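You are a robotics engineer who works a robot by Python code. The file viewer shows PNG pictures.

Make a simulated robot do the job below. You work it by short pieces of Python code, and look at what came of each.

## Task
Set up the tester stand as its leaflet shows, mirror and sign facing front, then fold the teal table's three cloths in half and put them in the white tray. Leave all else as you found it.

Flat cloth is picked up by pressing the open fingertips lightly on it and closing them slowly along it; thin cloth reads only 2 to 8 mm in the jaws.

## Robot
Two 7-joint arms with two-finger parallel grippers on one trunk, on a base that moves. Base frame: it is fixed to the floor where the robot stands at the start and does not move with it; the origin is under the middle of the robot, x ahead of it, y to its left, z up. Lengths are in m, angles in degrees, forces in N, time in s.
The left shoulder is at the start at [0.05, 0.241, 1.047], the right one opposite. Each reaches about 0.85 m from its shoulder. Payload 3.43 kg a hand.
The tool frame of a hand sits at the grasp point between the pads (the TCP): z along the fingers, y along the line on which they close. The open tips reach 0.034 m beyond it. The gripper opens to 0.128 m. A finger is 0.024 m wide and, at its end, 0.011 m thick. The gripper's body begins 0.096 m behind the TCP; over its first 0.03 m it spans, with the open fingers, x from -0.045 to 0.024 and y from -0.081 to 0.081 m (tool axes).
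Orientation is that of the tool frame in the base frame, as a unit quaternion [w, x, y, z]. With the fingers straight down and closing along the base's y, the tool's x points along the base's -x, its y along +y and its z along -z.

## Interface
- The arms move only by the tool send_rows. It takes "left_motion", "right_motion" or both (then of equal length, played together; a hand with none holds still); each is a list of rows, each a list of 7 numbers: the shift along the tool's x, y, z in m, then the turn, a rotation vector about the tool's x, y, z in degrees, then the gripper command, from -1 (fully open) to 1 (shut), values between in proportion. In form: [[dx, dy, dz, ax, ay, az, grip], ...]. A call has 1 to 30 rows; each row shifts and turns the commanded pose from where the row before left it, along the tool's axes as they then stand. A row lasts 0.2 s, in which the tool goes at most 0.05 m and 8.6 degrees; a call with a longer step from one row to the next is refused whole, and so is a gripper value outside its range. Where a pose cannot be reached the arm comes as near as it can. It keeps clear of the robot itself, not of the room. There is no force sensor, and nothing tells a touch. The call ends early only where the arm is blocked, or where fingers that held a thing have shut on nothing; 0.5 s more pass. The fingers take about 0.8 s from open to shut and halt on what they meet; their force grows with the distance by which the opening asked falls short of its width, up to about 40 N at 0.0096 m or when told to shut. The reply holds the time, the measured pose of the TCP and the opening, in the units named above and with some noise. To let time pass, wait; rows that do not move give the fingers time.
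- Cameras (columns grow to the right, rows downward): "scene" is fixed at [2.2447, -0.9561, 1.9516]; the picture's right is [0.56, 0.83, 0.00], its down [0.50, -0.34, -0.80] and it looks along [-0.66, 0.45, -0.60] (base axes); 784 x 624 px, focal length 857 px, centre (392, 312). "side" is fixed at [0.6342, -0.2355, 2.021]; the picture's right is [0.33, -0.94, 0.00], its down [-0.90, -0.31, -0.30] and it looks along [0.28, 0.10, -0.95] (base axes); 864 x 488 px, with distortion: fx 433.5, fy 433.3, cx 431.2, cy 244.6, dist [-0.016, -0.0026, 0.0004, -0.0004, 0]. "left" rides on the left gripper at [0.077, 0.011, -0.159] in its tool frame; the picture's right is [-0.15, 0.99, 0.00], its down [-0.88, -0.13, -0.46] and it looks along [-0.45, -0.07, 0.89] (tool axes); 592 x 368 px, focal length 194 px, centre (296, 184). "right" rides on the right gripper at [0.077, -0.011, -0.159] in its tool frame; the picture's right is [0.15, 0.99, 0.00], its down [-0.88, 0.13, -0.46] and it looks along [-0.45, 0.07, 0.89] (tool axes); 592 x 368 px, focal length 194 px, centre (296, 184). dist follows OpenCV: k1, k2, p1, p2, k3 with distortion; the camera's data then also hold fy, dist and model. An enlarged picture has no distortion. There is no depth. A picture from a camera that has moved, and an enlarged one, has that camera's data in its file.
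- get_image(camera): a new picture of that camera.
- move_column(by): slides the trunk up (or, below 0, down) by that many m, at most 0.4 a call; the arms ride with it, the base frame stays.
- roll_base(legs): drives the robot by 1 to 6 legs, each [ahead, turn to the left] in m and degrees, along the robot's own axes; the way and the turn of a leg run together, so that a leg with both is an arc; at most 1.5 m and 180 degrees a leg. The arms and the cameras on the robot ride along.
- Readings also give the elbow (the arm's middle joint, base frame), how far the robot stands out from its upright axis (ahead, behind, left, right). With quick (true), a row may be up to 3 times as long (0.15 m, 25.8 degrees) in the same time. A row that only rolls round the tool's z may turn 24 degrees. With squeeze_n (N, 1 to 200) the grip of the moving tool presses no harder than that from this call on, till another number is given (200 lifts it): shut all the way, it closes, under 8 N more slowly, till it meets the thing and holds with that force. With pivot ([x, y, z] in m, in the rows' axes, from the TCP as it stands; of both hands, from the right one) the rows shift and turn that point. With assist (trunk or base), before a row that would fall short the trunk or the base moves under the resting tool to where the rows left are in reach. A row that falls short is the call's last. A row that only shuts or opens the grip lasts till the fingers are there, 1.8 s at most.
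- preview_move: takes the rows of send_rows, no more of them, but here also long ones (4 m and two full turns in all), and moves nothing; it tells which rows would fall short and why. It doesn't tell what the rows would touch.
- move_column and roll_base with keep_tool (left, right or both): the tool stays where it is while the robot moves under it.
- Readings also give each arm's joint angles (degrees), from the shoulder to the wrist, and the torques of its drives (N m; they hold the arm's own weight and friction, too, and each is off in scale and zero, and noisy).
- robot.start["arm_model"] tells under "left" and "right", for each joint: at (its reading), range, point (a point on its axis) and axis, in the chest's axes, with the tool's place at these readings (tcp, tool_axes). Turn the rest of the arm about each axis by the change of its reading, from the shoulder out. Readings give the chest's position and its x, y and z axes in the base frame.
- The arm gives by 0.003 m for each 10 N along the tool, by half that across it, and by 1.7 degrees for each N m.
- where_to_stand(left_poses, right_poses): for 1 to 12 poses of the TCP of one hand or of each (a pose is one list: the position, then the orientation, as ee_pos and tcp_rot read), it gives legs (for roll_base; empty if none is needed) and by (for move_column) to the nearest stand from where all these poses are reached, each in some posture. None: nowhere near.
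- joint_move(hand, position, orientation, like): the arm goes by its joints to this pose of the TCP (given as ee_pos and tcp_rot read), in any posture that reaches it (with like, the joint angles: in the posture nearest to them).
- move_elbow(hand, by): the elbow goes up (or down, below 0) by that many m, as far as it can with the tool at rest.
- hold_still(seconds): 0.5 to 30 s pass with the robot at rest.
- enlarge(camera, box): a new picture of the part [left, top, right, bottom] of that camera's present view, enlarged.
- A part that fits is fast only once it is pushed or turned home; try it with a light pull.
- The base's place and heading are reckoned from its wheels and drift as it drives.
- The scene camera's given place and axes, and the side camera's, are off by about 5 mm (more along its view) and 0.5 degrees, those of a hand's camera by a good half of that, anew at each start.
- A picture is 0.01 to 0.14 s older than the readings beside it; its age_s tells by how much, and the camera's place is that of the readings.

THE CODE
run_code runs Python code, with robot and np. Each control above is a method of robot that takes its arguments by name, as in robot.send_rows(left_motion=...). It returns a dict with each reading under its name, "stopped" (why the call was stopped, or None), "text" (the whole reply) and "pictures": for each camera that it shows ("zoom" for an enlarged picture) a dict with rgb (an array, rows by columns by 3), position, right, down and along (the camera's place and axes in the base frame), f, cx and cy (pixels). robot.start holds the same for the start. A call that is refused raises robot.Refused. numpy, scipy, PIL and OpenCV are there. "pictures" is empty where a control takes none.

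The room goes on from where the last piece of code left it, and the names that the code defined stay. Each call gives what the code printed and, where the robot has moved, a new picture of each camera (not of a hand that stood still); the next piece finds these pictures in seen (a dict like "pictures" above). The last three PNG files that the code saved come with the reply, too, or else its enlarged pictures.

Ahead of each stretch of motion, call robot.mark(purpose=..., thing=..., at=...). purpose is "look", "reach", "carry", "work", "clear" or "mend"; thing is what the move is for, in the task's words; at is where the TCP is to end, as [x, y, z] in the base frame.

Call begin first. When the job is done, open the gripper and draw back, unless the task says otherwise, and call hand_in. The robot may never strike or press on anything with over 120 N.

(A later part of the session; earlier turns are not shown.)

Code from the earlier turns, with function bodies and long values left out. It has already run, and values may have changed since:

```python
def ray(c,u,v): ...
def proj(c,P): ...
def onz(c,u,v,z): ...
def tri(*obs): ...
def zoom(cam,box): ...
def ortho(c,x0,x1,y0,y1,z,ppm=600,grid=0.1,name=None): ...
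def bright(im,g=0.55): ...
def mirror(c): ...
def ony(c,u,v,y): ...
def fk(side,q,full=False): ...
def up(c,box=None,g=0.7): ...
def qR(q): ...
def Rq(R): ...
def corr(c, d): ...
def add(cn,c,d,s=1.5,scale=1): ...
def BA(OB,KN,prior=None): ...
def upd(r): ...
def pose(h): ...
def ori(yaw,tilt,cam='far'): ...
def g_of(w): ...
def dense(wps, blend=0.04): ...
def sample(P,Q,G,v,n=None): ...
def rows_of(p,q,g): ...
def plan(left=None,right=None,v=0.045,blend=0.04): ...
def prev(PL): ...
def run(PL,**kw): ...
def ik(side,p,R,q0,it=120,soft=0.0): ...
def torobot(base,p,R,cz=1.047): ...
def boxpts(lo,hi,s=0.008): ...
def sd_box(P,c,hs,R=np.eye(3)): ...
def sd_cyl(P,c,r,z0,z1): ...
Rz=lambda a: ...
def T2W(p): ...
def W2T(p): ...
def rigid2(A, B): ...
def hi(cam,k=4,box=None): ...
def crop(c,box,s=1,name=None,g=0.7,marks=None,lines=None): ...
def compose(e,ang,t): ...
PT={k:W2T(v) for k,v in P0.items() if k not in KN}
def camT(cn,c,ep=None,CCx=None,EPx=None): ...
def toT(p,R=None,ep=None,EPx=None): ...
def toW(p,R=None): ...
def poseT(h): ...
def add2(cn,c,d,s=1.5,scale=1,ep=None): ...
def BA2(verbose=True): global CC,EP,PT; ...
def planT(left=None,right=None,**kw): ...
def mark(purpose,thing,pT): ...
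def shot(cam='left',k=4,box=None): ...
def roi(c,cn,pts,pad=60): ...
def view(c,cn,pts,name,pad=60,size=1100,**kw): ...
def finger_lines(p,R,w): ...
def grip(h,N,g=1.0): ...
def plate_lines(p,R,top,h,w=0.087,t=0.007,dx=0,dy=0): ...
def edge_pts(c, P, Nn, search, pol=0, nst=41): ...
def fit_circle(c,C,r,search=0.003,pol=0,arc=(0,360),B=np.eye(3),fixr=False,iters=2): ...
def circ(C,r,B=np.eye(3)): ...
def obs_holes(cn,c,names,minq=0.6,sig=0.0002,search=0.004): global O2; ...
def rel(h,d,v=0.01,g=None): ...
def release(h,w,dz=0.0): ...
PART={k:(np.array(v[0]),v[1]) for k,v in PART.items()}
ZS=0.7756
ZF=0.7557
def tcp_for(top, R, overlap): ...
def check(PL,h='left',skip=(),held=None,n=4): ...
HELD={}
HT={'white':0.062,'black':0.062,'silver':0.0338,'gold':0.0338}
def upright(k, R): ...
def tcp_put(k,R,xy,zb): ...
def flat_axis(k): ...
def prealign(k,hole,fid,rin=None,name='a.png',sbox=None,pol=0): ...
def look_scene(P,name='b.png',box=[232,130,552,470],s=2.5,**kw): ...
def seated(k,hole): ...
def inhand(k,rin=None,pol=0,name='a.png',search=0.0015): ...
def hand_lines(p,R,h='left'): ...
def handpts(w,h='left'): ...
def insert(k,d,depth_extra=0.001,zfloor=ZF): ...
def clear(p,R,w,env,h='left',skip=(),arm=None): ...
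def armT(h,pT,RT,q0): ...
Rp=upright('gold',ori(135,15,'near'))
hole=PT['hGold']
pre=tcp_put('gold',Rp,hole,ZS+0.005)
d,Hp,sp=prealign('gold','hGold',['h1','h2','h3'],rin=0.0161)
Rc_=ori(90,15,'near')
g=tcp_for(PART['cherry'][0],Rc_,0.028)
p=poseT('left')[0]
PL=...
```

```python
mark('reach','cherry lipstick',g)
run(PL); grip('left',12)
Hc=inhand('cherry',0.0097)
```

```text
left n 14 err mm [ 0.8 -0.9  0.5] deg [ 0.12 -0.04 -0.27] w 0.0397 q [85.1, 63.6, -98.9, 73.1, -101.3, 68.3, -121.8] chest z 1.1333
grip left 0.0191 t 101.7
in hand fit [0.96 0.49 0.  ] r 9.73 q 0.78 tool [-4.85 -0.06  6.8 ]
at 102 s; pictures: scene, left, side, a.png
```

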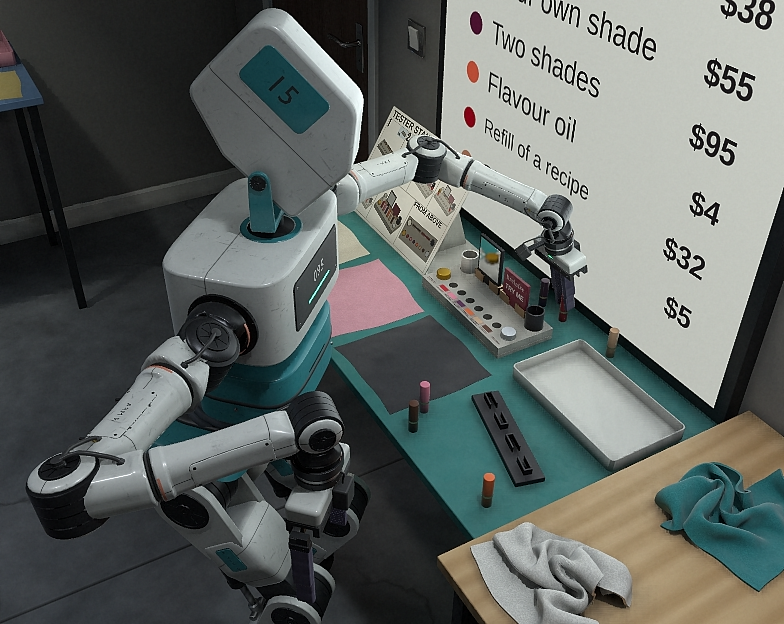

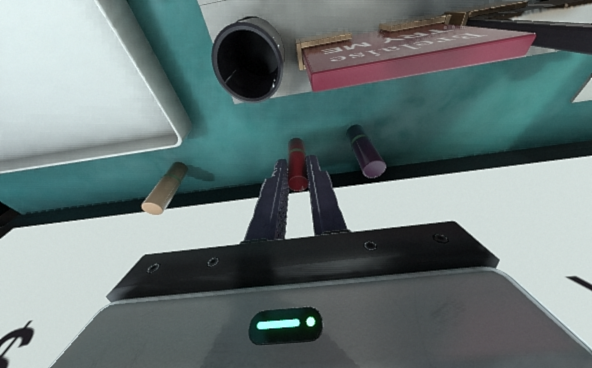

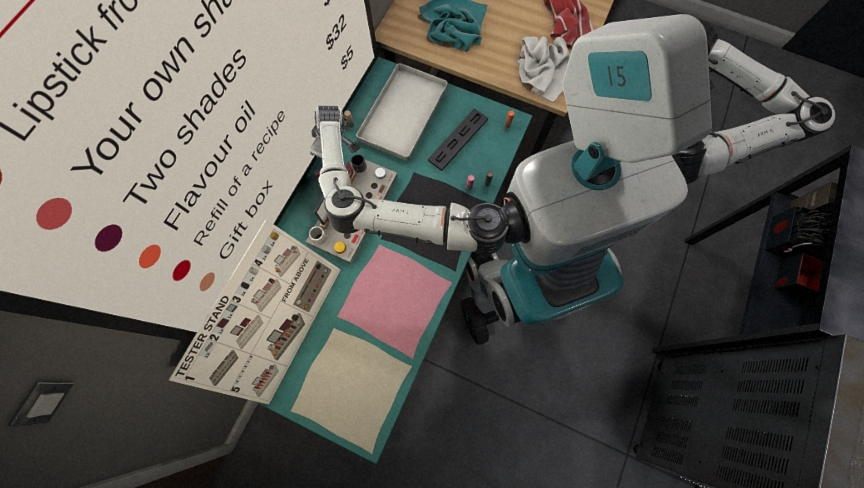

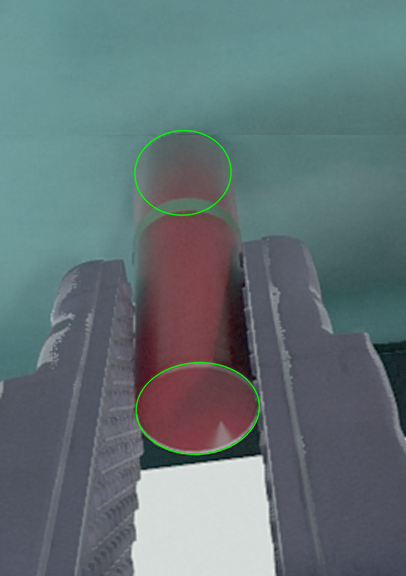

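```python
def carry_lip(k,hole,R,via,v=0.04,do=True):
    Rp=upright(k,R); pre=tcp_put(k,Rp,PT[hole],ZS+0.005)
    mark('carry',k+' lipstick',tcp_put(k,Rp,PT[hole],ZF))
    PL=planT(left=via(poseT('left')[0],Rp,pre)+[(pre,Rp)],v=v,blend=0.025)
    check(PL,skip=(k,),held=(HELD[k],0.0098,0.072),n=5); return PL
PL=carry_lip('cherry','h1',ori(150,15,'near'),lambda p,Rp,pre:[(p+[0,-0.005,0.15],None),([0.69,0.36,0.97],ori(125,15,'near')),(pre+[0.01,-0.003,0.05],Rp)])
print(prev(PL))
```

```text
clear [(0.005, 'H:stand', 'held', 15), (0.018, 'H:gold', 'held', 15), (0.032, 'H:sign', 'held', 7), (0.033, 'plum', 'fin', 0), (0.035, 'wall', 'fin', 0), (0.039, 'H:wall', 'held', 0), (0.039, 'gold', 'fin', 15)] joint margin 11 rows 15 q [  96.  102. -105.  118. -108.   91.  -58.]
every row is in reach
at 102 s; pictures: scene, side
```

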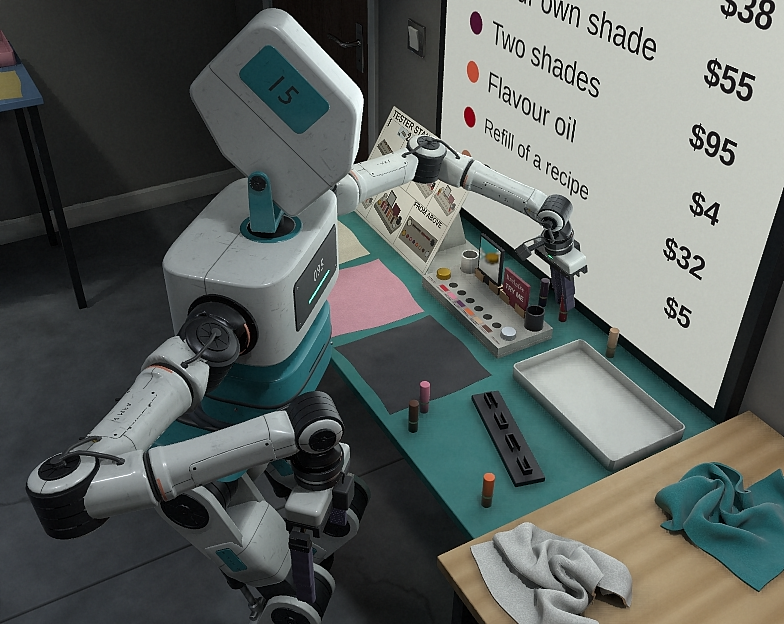

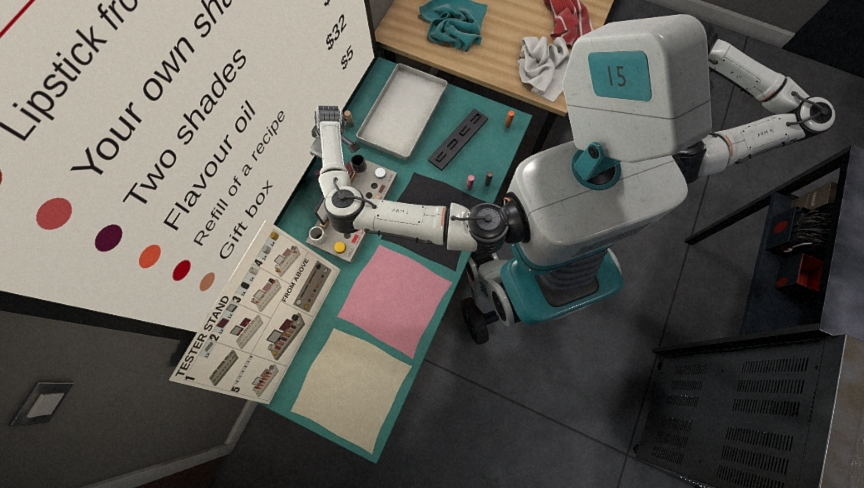

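```python
run(PL)
d,Hp,sp=prealign('cherry','h1',['h2','h3','h4'],rin=0.0097)
```

```text
left n 15 err mm [-1.2  0.1 -0.9] deg [ 0.24 -0.04 -0.01] w 0.0191 q [95.1, 102.8, -102.5, 118.2, -107.6, 91.6, -58.7] chest z 1.1266
 fid h2 [-0.03  0.35] q 1.00
 fid h3 [-0.01  0.31] q 1.00
 fid h4 [0.   0.28] q 1.00
 held top moved [-0.49 -0.34  0.  ] r 9.59 q 0.63
 bottom [0.529  0.3603 0.7797] to hole mm [ 1.19  0.01 -4.15] axis [-0.02 -0.24]
at 105 s; pictures: scene, left, side, a.png, b.png
```

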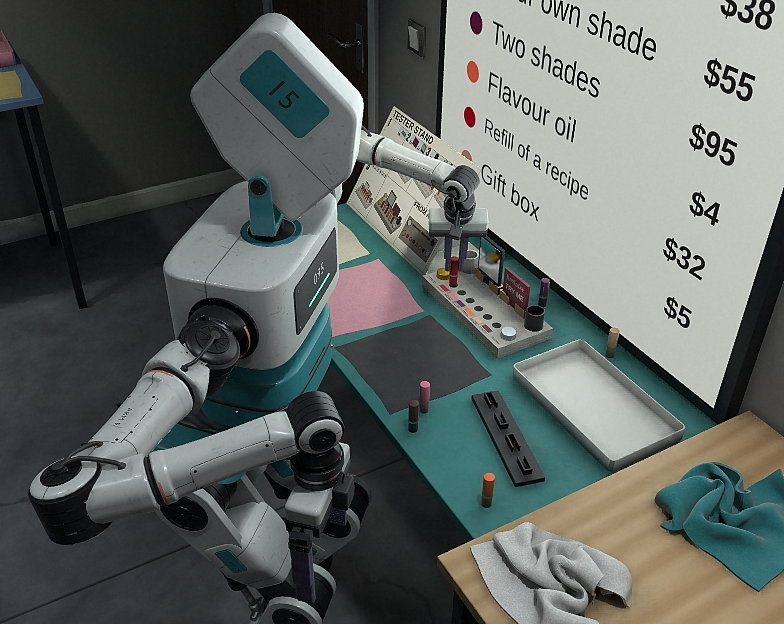

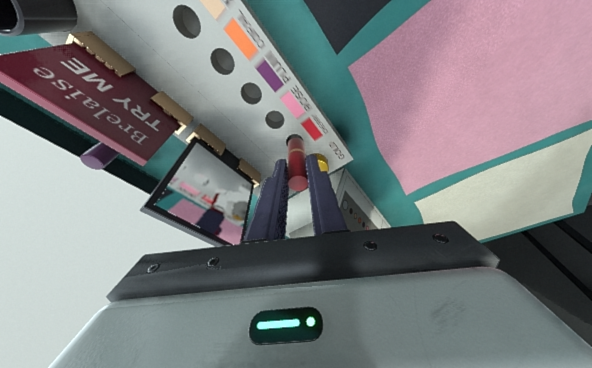

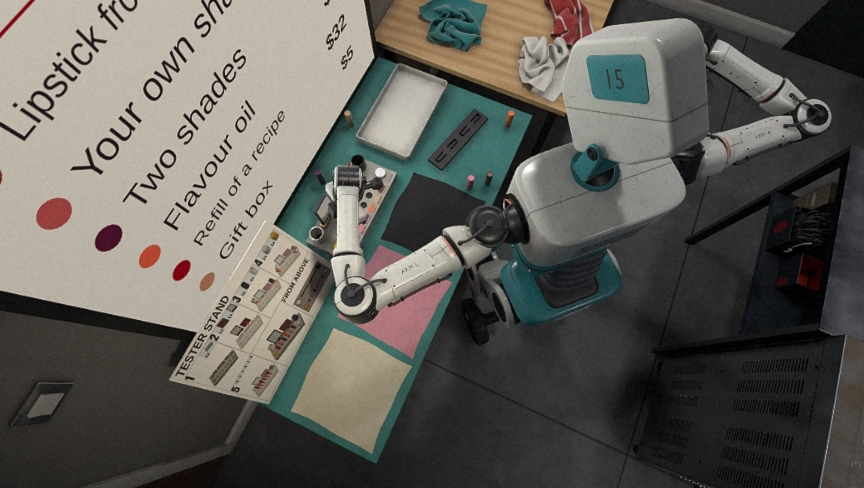

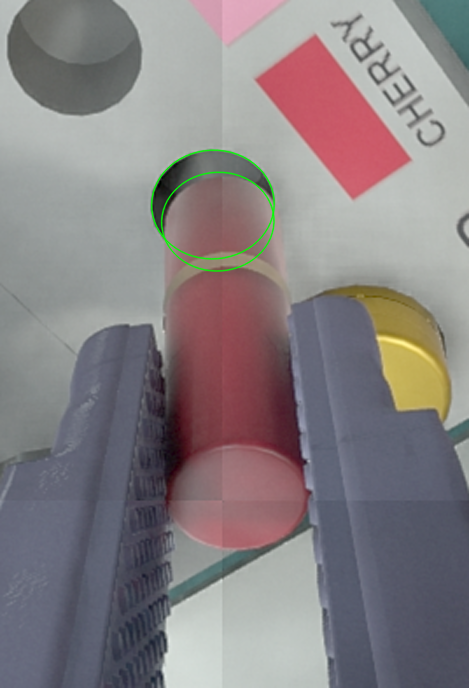

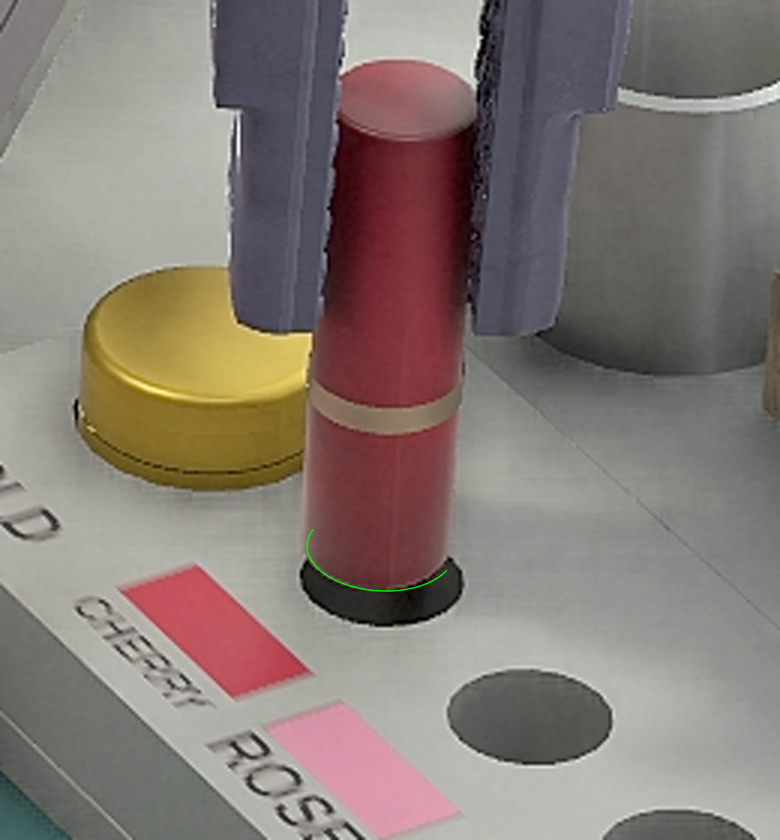

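```python
insert('cherry',d+[0.0003,0.00035,0],depth_extra=0.001); look_scene(PT['h1']+[0,0,0.02],lines=[circ([*PT['h1'][:2],ZF+0.0718],0.0098)])
def flat_axis(k):
    a=HELD[k][1].copy();a[1]=0; l=HELD[k][0].copy(); l[1]=0.00045; HELD[k]=(l,a/np.linalg.norm(a))
```

```text
left n 2 err mm [ 0.7 -0.5  0.7] deg [0. 0. 0.] w 0.0191 q [94.9, 102.4, -102.7, 118.2, -107.7, 91.4, -58.3] chest z 1.1266
 residual [-0.73  0.49  0.  ]
left n 6 err mm [-0.1  0.5  1.1] deg [0. 0. 0.] w 0.0191 q [92.5, 101.6, -105.1, 117.1, -109.3, 87.0, -57.1] chest z 1.1267
 bottom now [0.5303 0.3611 0.7558] floor 0.7557
at 107 s; pictures: scene, left, side, b.png
```

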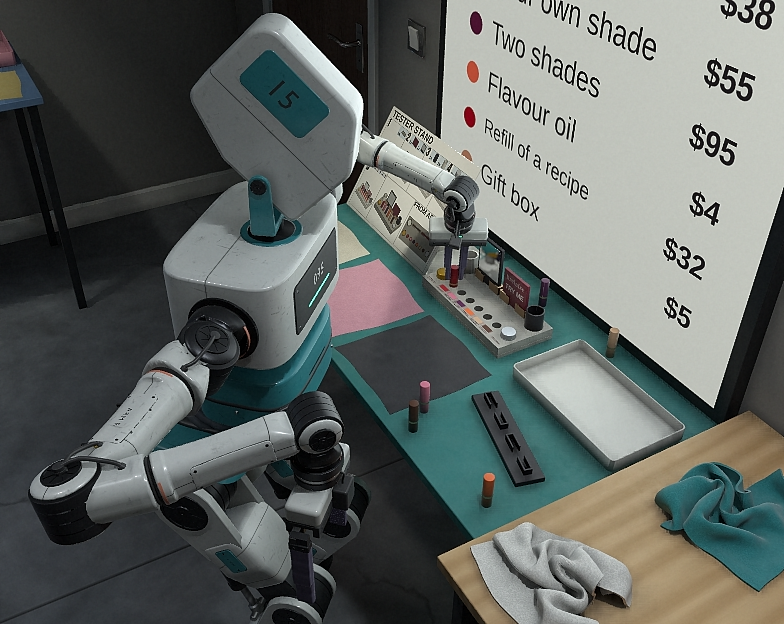

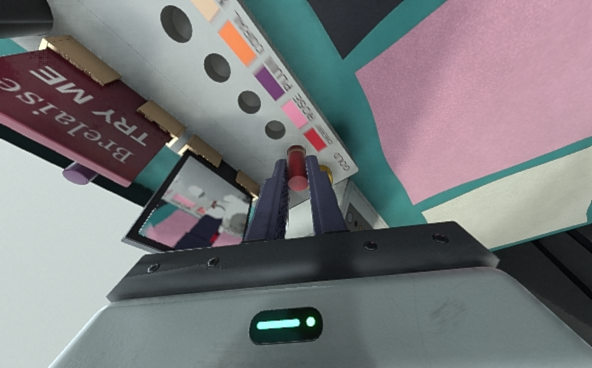

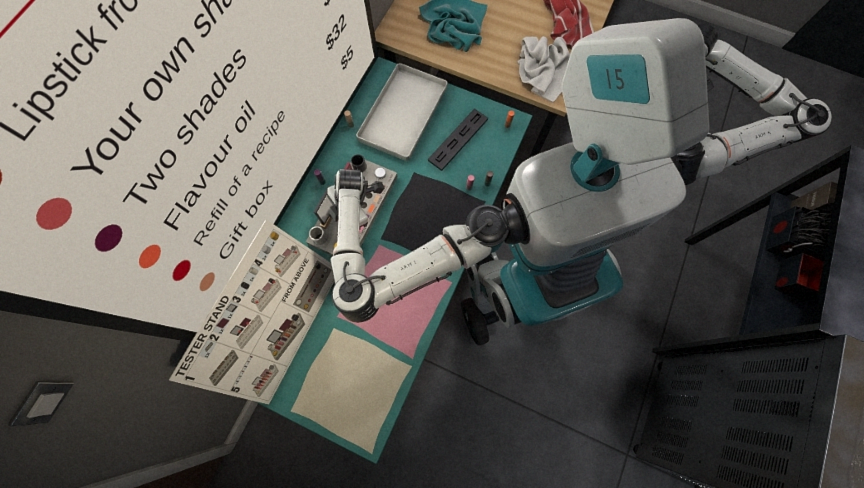

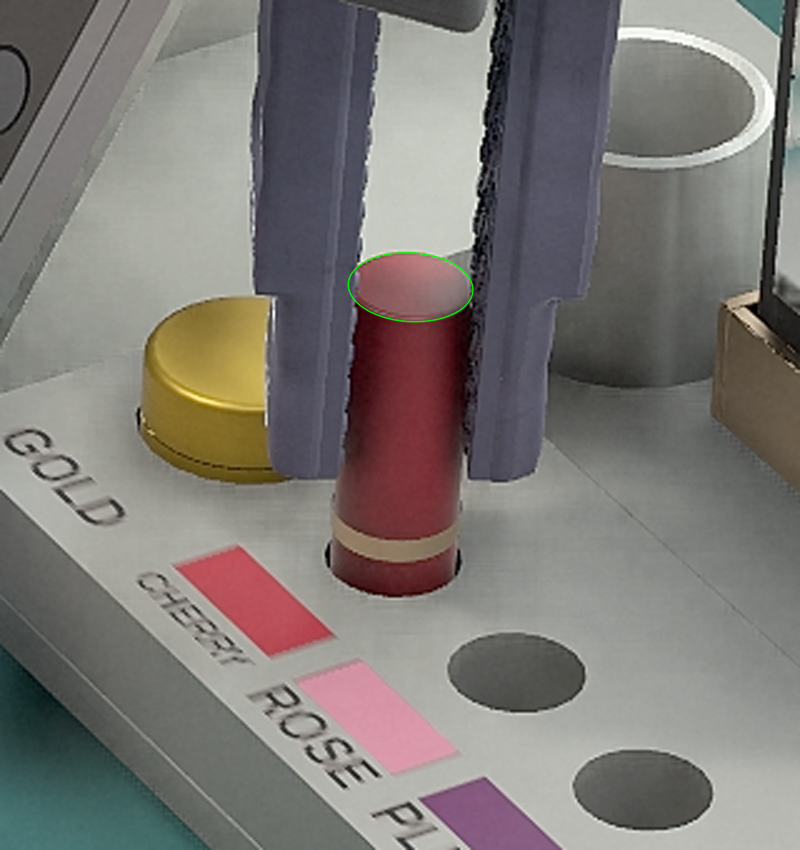

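```python
def leave(k,hole,w=0.034):
    seated(k,hole); p=poseT('left')[0]; mark('clear',k+' lipstick',p+[0.008,-0.004,0.06]); release('left',w,0.0008)
def fetch(k,R,via,w=0.04,v=0.04):
    g=tcp_for(PART[k][0],R,0.028); mark('reach',k+' lipstick',g); p=poseT('left')[0]
    PL=planT(left=via(p,g)+[(g+[0,0,0.06],R,w),(g,R)],v=v,blend=0.025); check(PL,n=6); t_=prev(PL); print(t_)
    return PL,t_
leave('cherry','h1')
Rr=ori(150,0,'near')
PL,t_=fetch('rose',Rr,lambda p,g:[(p+[0.012,-0.007,0.062],None),([0.70,0.22,0.90],Rr)])
assert t_.startswith('every')
run(PL); grip('left',12); Hc=inhand('rose',0.0097)
```

```text
released 0.0339 [0.5359 0.3576 0.8329]
clear [(0.006, 'cherry', 'fin', 0), (0.01, 'rose', 'fin', 13), (0.015, 'gold', 'fin', 0), (0.022, 'stand', 'fin', 0), (0.034, 'cocoa', 'fin', 13), (0.036, 'mirror', 'fin', 0)] joint margin 5 rows 14 q [  89.   42. -104.  132. -101.   80.   16.]
every row is in reach
left n 14 err mm [ 0.4 -0.3  1.3] deg [-0.14 -0.08 -0.04] w 0.04 q [88.9, 42.3, -104.3, 131.9, -100.7, 79.2, 15.7] chest z 1.1269
grip left 0.0191 t 113.6
in hand fit [-0.5  -0.36  0.  ] r 9.62 q 0.69 tool [-0.14  0.5   7.2 ]
at 114 s; pictures: scene, left, side, a.png
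```

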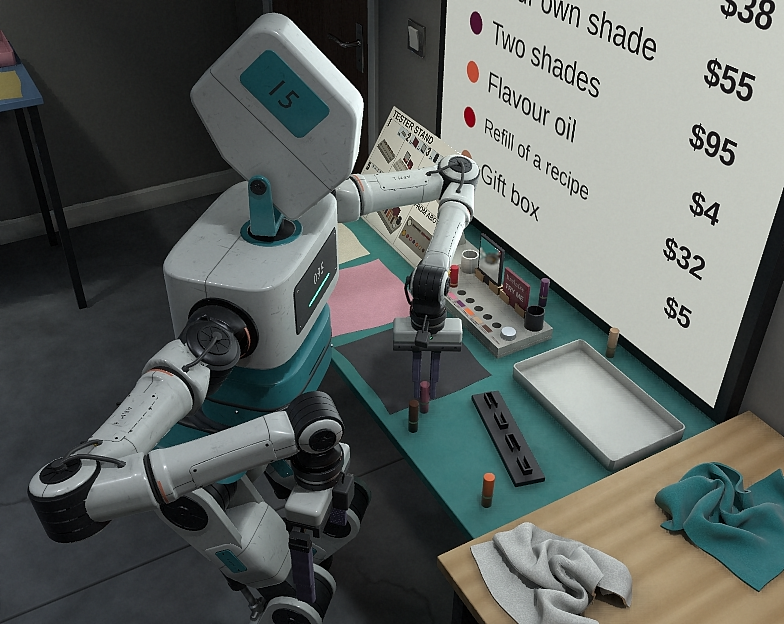

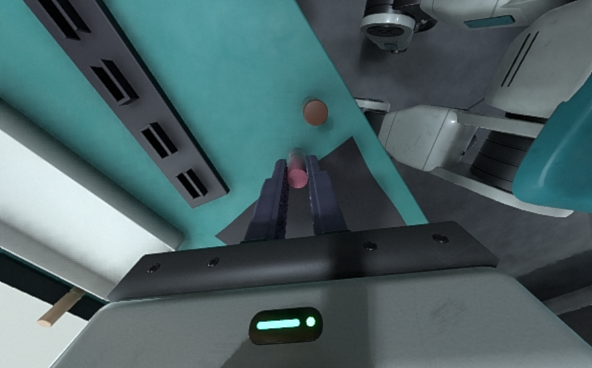

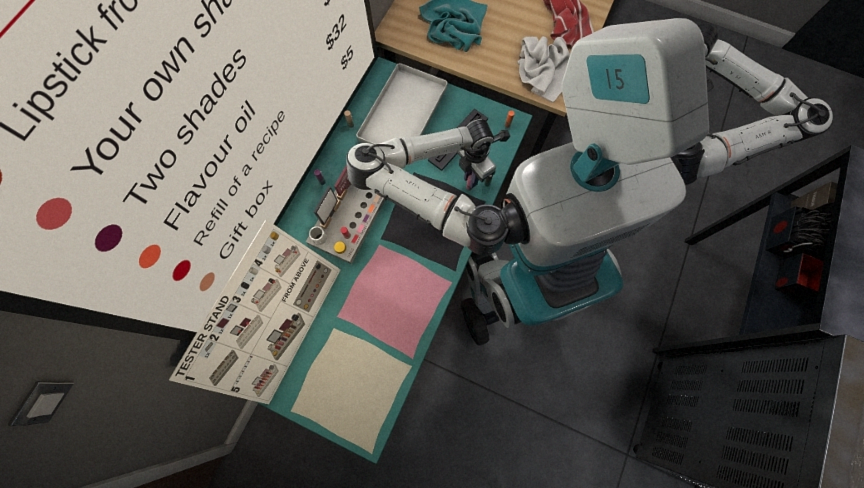

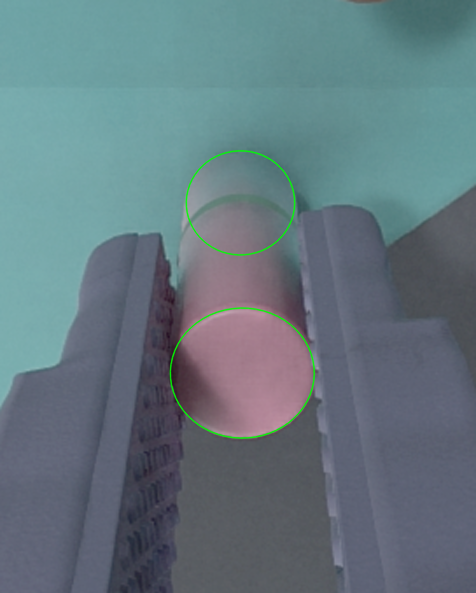

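```python
PL=carry_lip('rose','h2',ori(170,0,'near'),lambda p,Rp,pre:[(p+[-0.003,0.003,0.075],None),(pre+[0.012,-0.006,0.035],Rp)])
t_=prev(PL); assert t_.startswith('every'),t_
run(PL)
d,Hp,sp=prealign('rose','h2',['h3','h4','h5'],rin=0.0097)
```

```text
clear [(0.005, 'H:stand', 'held', 13), (0.014, 'cherry', 'fin', 13), (0.016, 'H:cherry', 'held', 13), (0.034, 'cocoa', 'fin', 0), (0.041, 'H:cocoa', 'held', 0), (0.041, 'mirror', 'fin', 13), (0.051, 'stand', 'fin', 13)] joint margin 7 rows 13 q [  98.  102. -102.  110.  -93.   86.  -47.]
left n 13 err mm [-0.5 -0.2 -0.1] deg [-0.11 -0.07  0.15] w 0.0191 q [96.8, 102.5, -101.4, 110.0, -92.7, 85.9, -47.1] chest z 1.1269
 fid h3 [ 0.06 -0.14] q 1.00
 fid h4 [ 0.02 -0.16] q 1.00
 fid h5 [ 0.   -0.21] q 1.00
 held top moved [-0.13 -0.16  0.  ] r 9.64 q 0.77
 bottom [0.5658 0.3597 0.7805] to hole mm [ 0.4   0.22 -4.94] axis [-0.08  0.1 ]
at 117 s; pictures: scene, left, side, a.png, b.png
```

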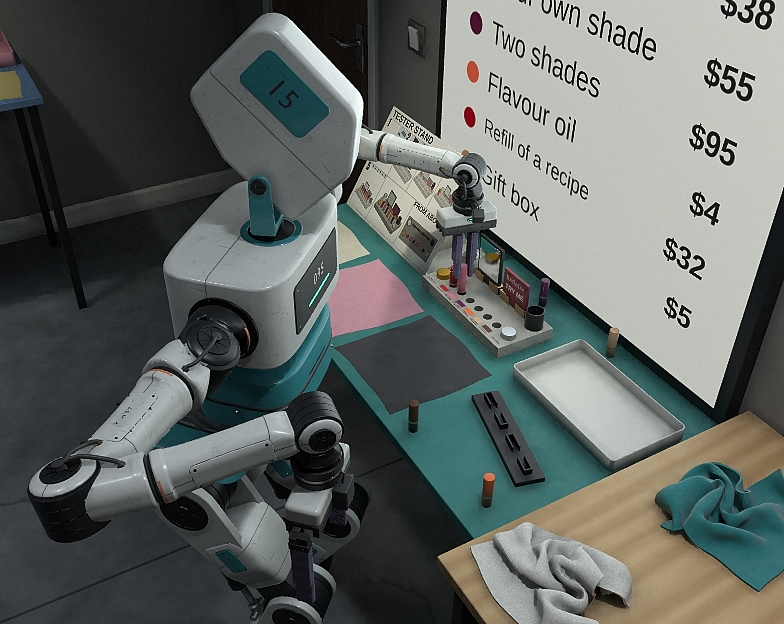

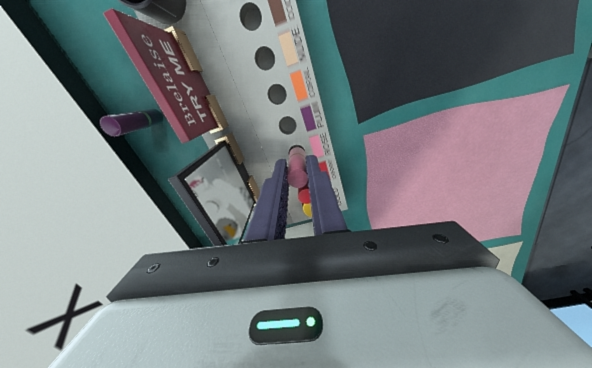

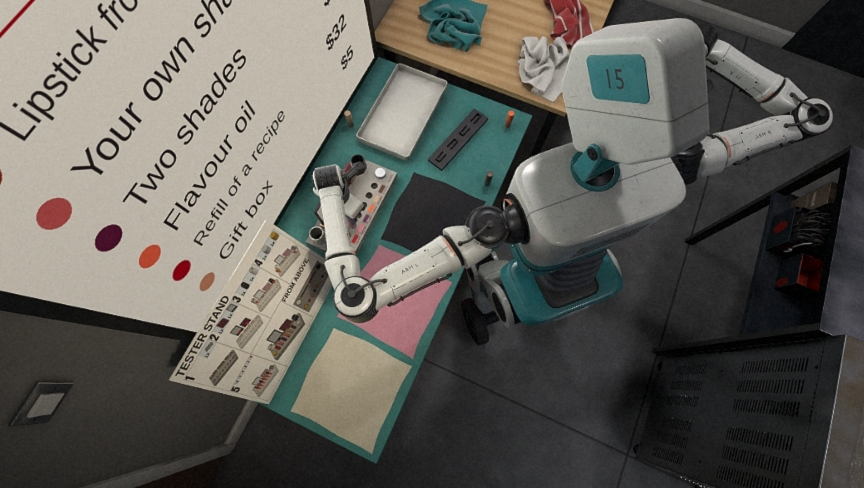

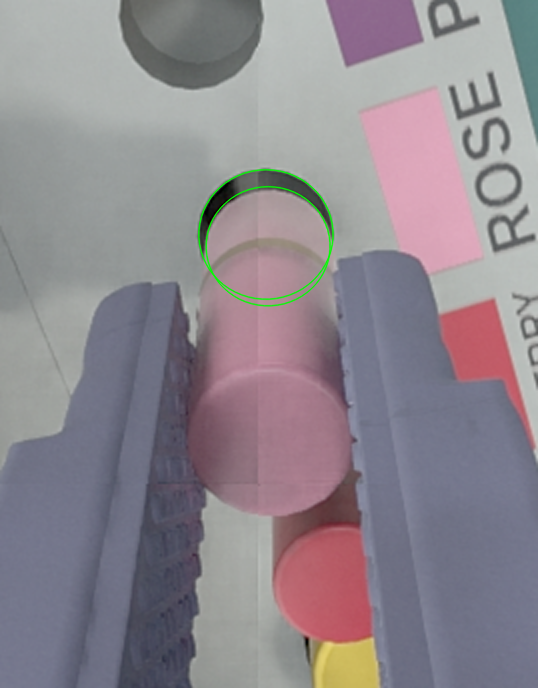

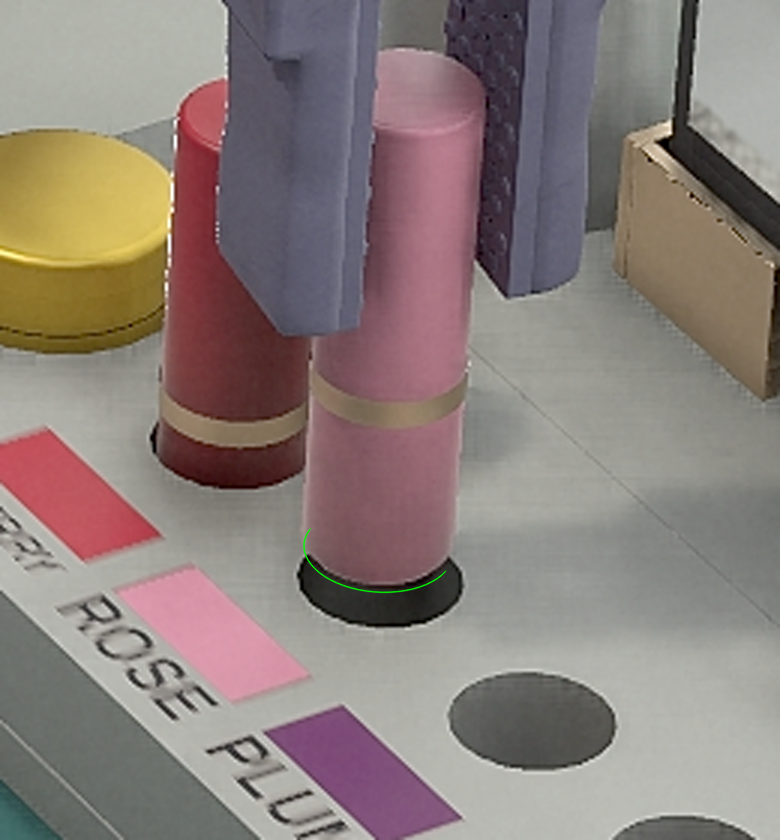

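```python
def seated_ok(k):
    p,R=poseT('left'); zb=(p+R@(HELD[k][0]-HELD[k][1]*HT[k]))[2]
    c=shot(box=[222,92,370,184+46]); f=fit_circle(camT('left',c),p+R@HELD[k][0],0.0097,0.0012); mv=np.linalg.norm(f[0]-(p+R@HELD[k][0]))
    print(' zb %.4f slip %.1f mm q %.2f'%(zb,mv*1000,f[2])); return zb<ZF+0.0012 and mv<0.0012
insert('rose',d+[0.0001,0.0001,0],depth_extra=0.001); look_scene(PT['h2']+[0,0,0.02],lines=[circ([*PT['h2'][:2],ZF+0.0718],0.0098)])
assert seated_ok('rose')
leave('rose','h2')
Rc_=ori(95,15,'near')
PL,t_=fetch('plum',Rc_,lambda p,g:[(p+[0.005,-0.003,0.06],None),([0.665,0.37,0.94],ori(125,12,'near')),(g+[0.004,-0.012,0.125],Rc_,0.04)])
```

```text
residual [0.5  0.32 0.  ]
left n 6 err mm [ 0.4 -0.2  0.9] deg [ 0.1  -0.13  0.  ] w 0.0191 q [94.3, 101.6, -104.0, 109.3, -93.9, 80.8, -46.9] chest z 1.1269
 bottom now [0.5669 0.36   0.7556] floor 0.7557
 zb 0.7556 slip 0.2 mm q 0.72
released 0.0342 [0.5669 0.3604 0.8345]
clear [(0.007, 'rose', 'fin', 0), (0.01, 'plum', 'fin', 16), (0.016, 'cherry', 'fin', 0), (0.025, 'stand', 'fin', 0), (0.026, 'mirror', 'fin', 11), (0.037, 'wall', 'fin', 15)] joint margin 15 rows 17 q [  86.   74. -100.   80. -102.   69. -120.]
every row is in reach
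at 119 s; pictures: scene, left, side, b.png
```

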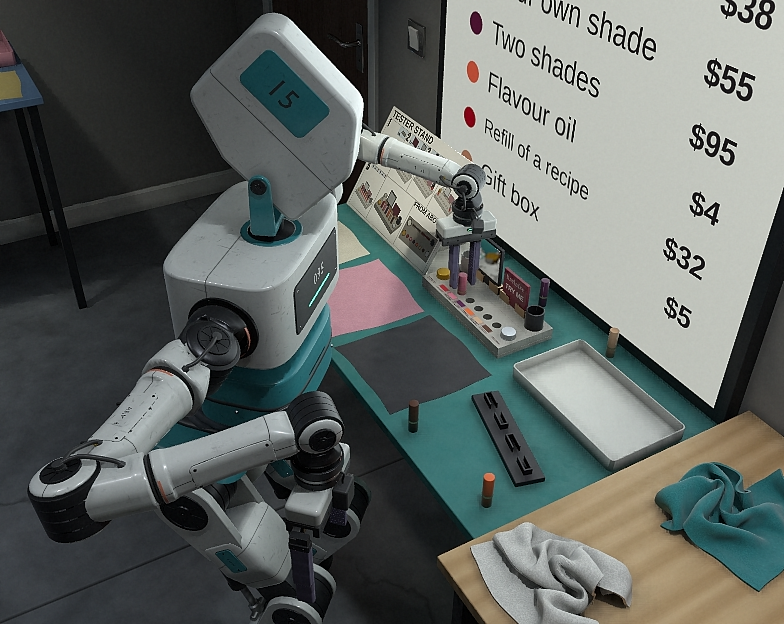

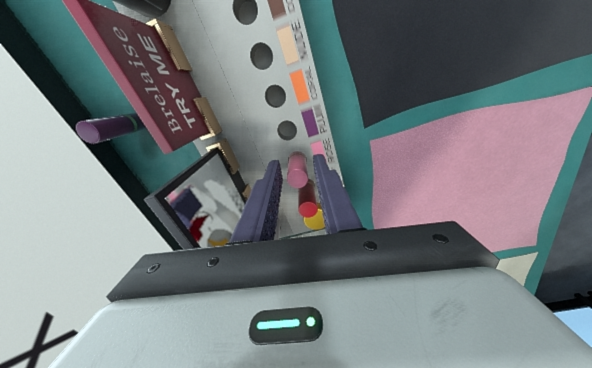

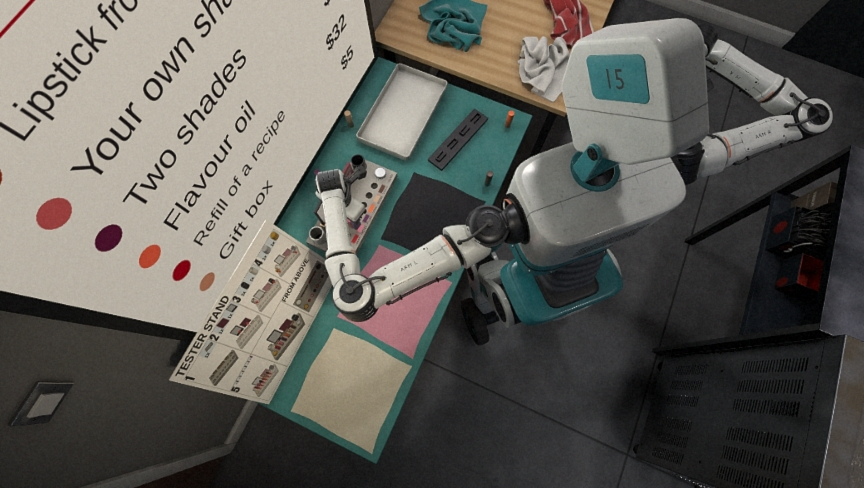

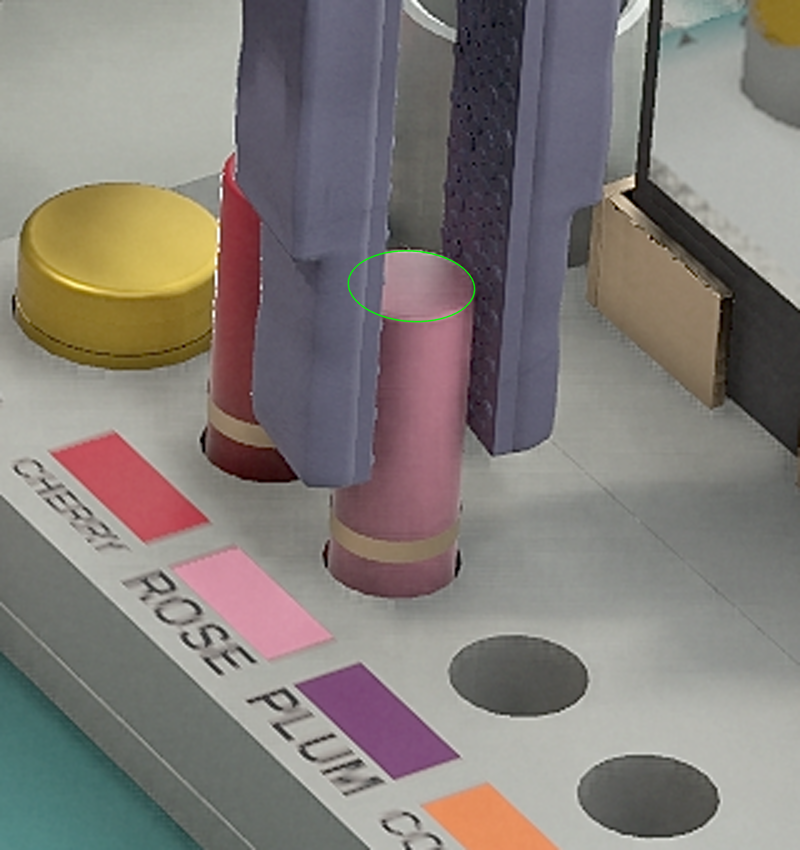

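```python
run(PL); grip('left',12); Hc=inhand('plum',0.0097)
PL=carry_lip('plum','h3',ori(172,15,'near'),lambda p,Rp,pre:[(p+[0.005,-0.005,0.15],None),([0.665,0.35,0.97],ori(140,15,'near')),(pre+[0.012,-0.003,0.045],Rp)])
print(prev(PL))
```

```text
left n 17 err mm [ 0.3  0.7 -1.2] deg [-0.05  0.08  0.06] w 0.038 q [88.5, 73.5, -102.8, 79.2, -101.0, 67.9, -120.3] chest z 1.1269
grip left 0.0191 t 124.4
in hand fit [-0.24  0.24  0.  ] r 9.68 q 0.77 tool [-4.25 -0.23  5.08]
clear [(0.005, 'H:stand', 'held', 17), (0.011, 'rose', 'fin', 17), (0.016, 'H:rose', 'held', 17), (0.029, 'mirror', 'body', 0), (0.033, 'H:sign', 'held', 7), (0.038, 'wall', 'fin', 0), (0.042, 'H:mirror', 'held', 8)] joint margin 7 rows 17 q [  95.   86. -103.  110. -100.   95.  -29.]
every row is in reach
at 124 s; pictures: scene, left, side, a.png
```

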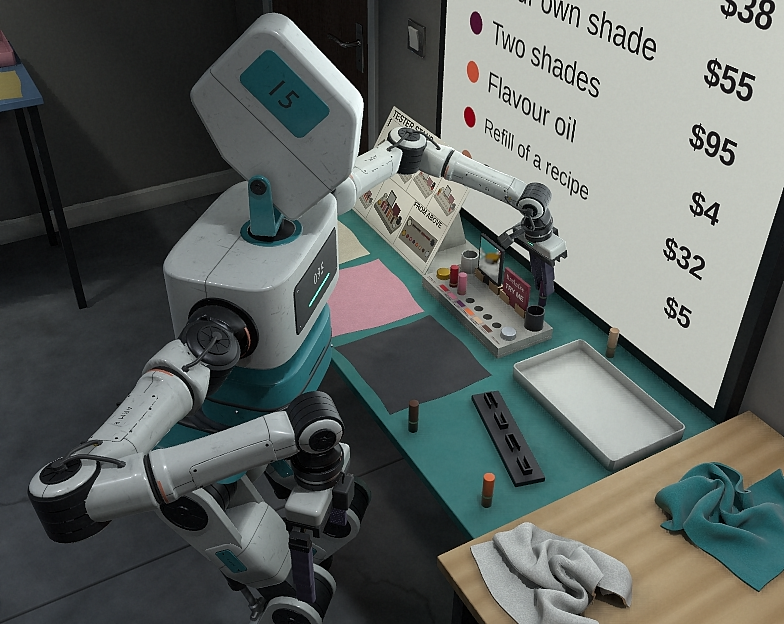

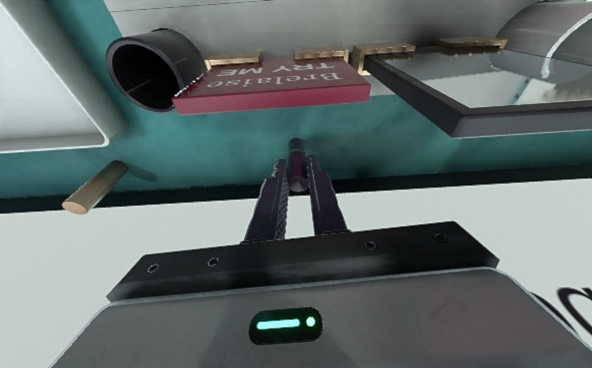

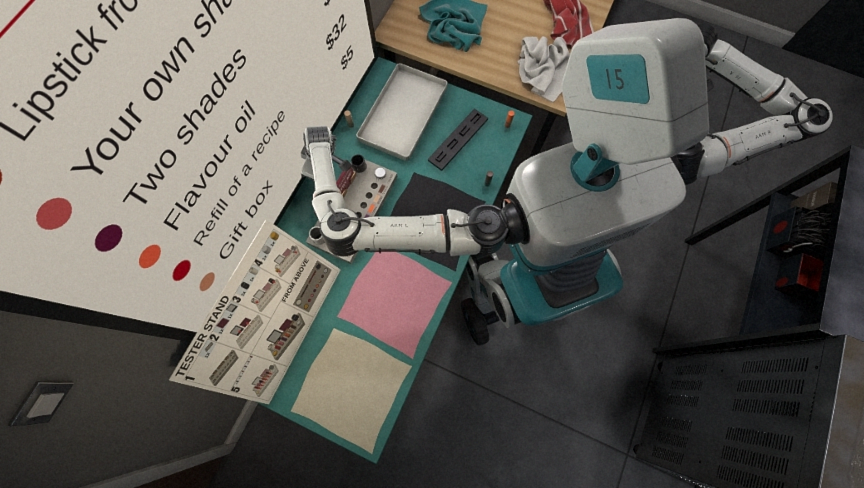

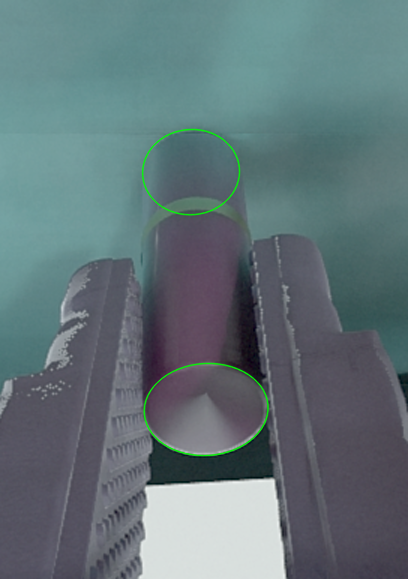

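```python
run(PL)
d,Hp,sp=prealign('plum','h3',['h4','h5','h6'],rin=0.0097)
```

```text
left n 17 err mm [-0.7  0.3  0.8] deg [-0.14  0.13 -0.21] w 0.0191 q [88.3, 86.5, -96.0, 110.0, -100.0, 96.0, -29.4] chest z 1.1268
 fid h4 [-0.24  0.1 ] q 1.00
 fid h5 [-0.17  0.06] q 1.00
 fid h6 [-0.19  0.03] q 1.00
 held top moved [-0.46 -0.05  0.  ] r 9.56 q 0.67
 bottom [0.6014 0.3602 0.7814] to hole mm [ 0.67 -0.04 -5.85] axis [0.12 0.15]
at 128 s; pictures: scene, left, side, a.png, b.png
```

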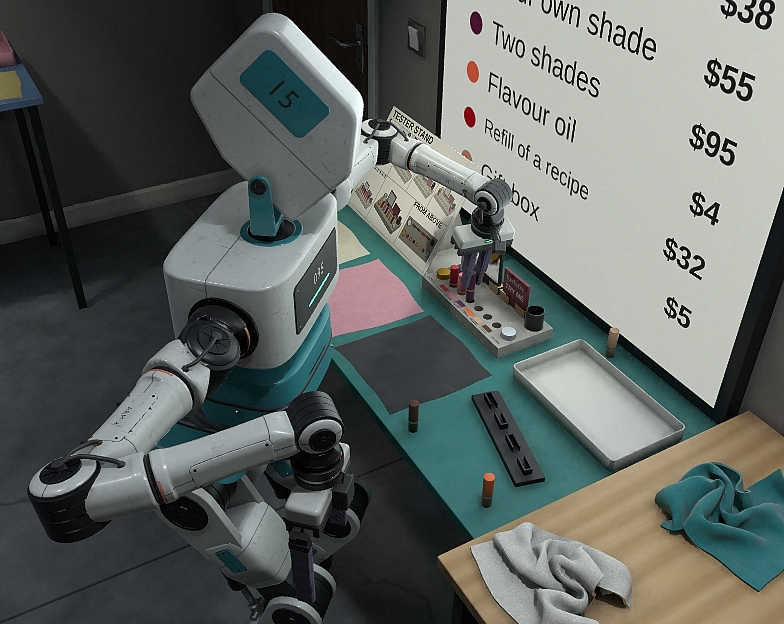

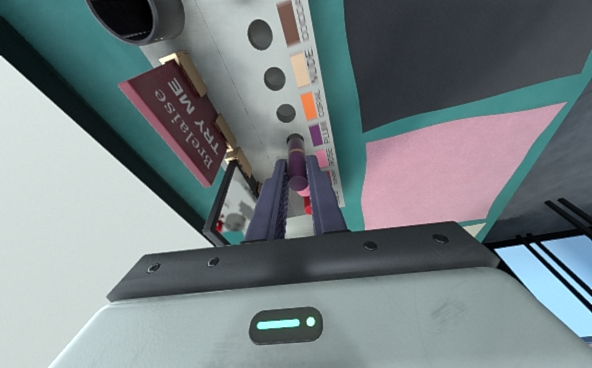

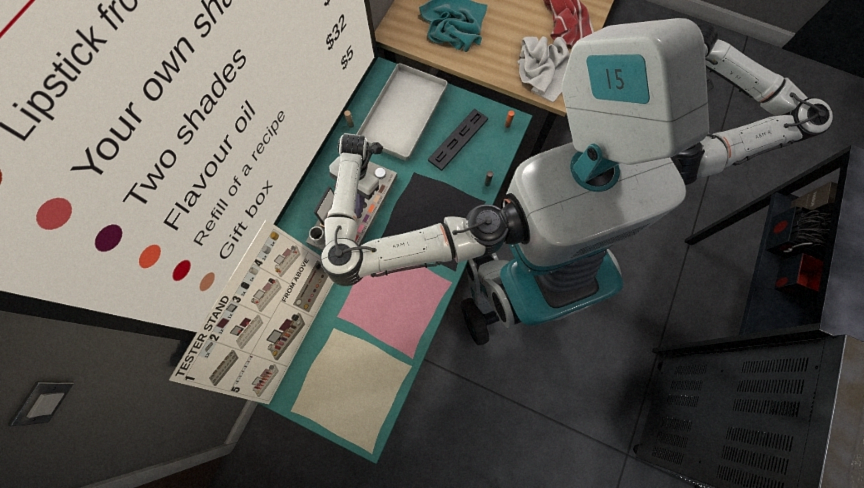

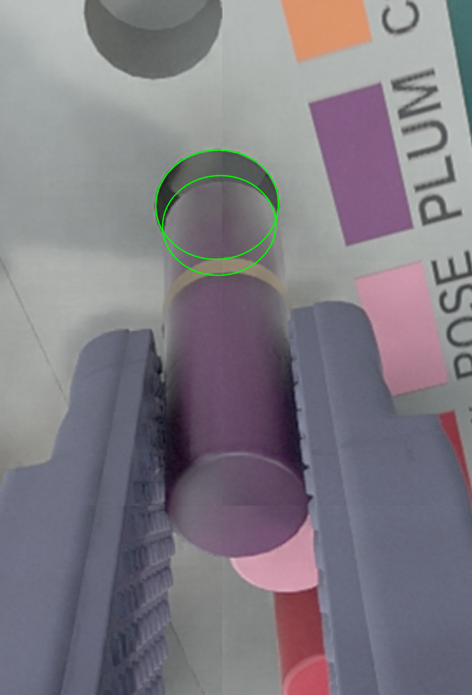

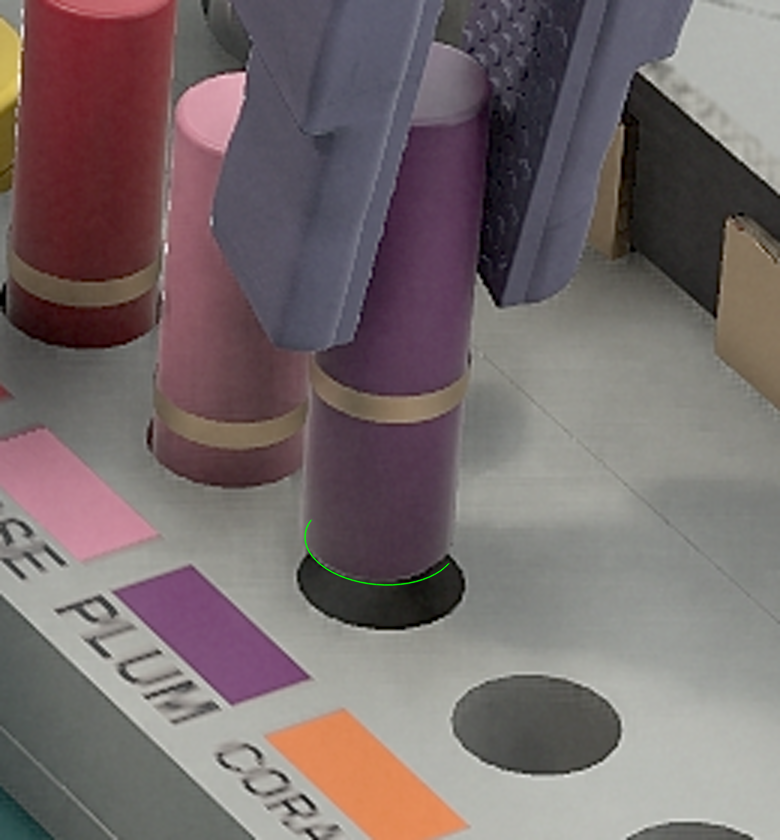

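```python
insert('plum',d+[0.0003,0.0,0],depth_extra=0.001); look_scene(PT['h3']+[0,0,0.02],lines=[circ([*PT['h3'][:2],ZF+0.0718],0.0098)])
assert seated_ok('plum')
leave('plum','h3')
Rr=ori(135,0,'near')
PL,t_=fetch('coral',Rr,lambda p,g:[(p+[0.014,-0.002,0.062],None),([0.80,0.25,0.90],ori(155,5,'near'))])
assert t_.startswith('every')
run(PL); grip('left',12); Hc=inhand('coral',0.0097)
PL=carry_lip('coral','h4',ori(170,0,'near'),lambda p,Rp,pre:[(p+[-0.003,0.003,0.085],None),(pre+[0.012,-0.006,0.045],Rp)])
print(prev(PL))
```

```text
left n 3 err mm [0.6 0.2 0.2] deg [-0.  0.  0.] w 0.0191 q [87.8, 86.2, -96.3, 109.8, -100.2, 95.4, -29.2] chest z 1.1268
 residual [-0.62 -0.26  0.  ]
left n 6 err mm [ 0.7 -0.4  1.2] deg [ 0.11 -0.01 -0.02] w 0.0191 q [85.3, 85.5, -97.6, 109.1, -101.6, 91.8, -28.4] chest z 1.1269
 bottom now [0.6031 0.36   0.7559] floor 0.7557
 zb 0.7559 slip 0.4 mm q 0.69
released 0.0342 [0.6089 0.3597 0.8314]
clear [(0.007, 'plum', 'fin', 0), (0.01, 'coral', 'fin', 18), (0.015, 'rose', 'fin', 0), (0.02, 'stand', 'fin', 0), (0.034, 'mirror', 'fin', 0), (0.038, 'sign', 'fin', 0)] joint margin 13 rows 19 q [ 83.  -2. -93.  67. -96.  85. -20.]
every row is in reach
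left n 19 err mm [-0.1  1.6 -0.8] deg [-0.21  0.1   0.37] w 0.0403 q [82.6, -2.3, -92.9, 67.1, -95.6, 84.8, -19.7] chest z 1.1269
grip left 0.0191 t 137.7
in hand fit [0.5  0.68 0.  ] r 9.54 q 0.82 tool [0.74 0.37 5.8 ]
clear [(0.005, 'H:stand', 'held', 18), (0.013, 'plum', 'fin', 18), (0.016, 'H:plum', 'held', 18), (0.041, 'sign', 'fin', 18), (0.044, 'mirror', 'fin', 18), (0.047, 'rack', 'fin', 0), (0.048, 'rose', 'fin', 18)] joint margin 21 rows 18 q [ 84.  91. -90. 109. -92.  84. -37.]
every row is in reach
at 138 s; pictures: scene, left, side, b.png, a.png
```

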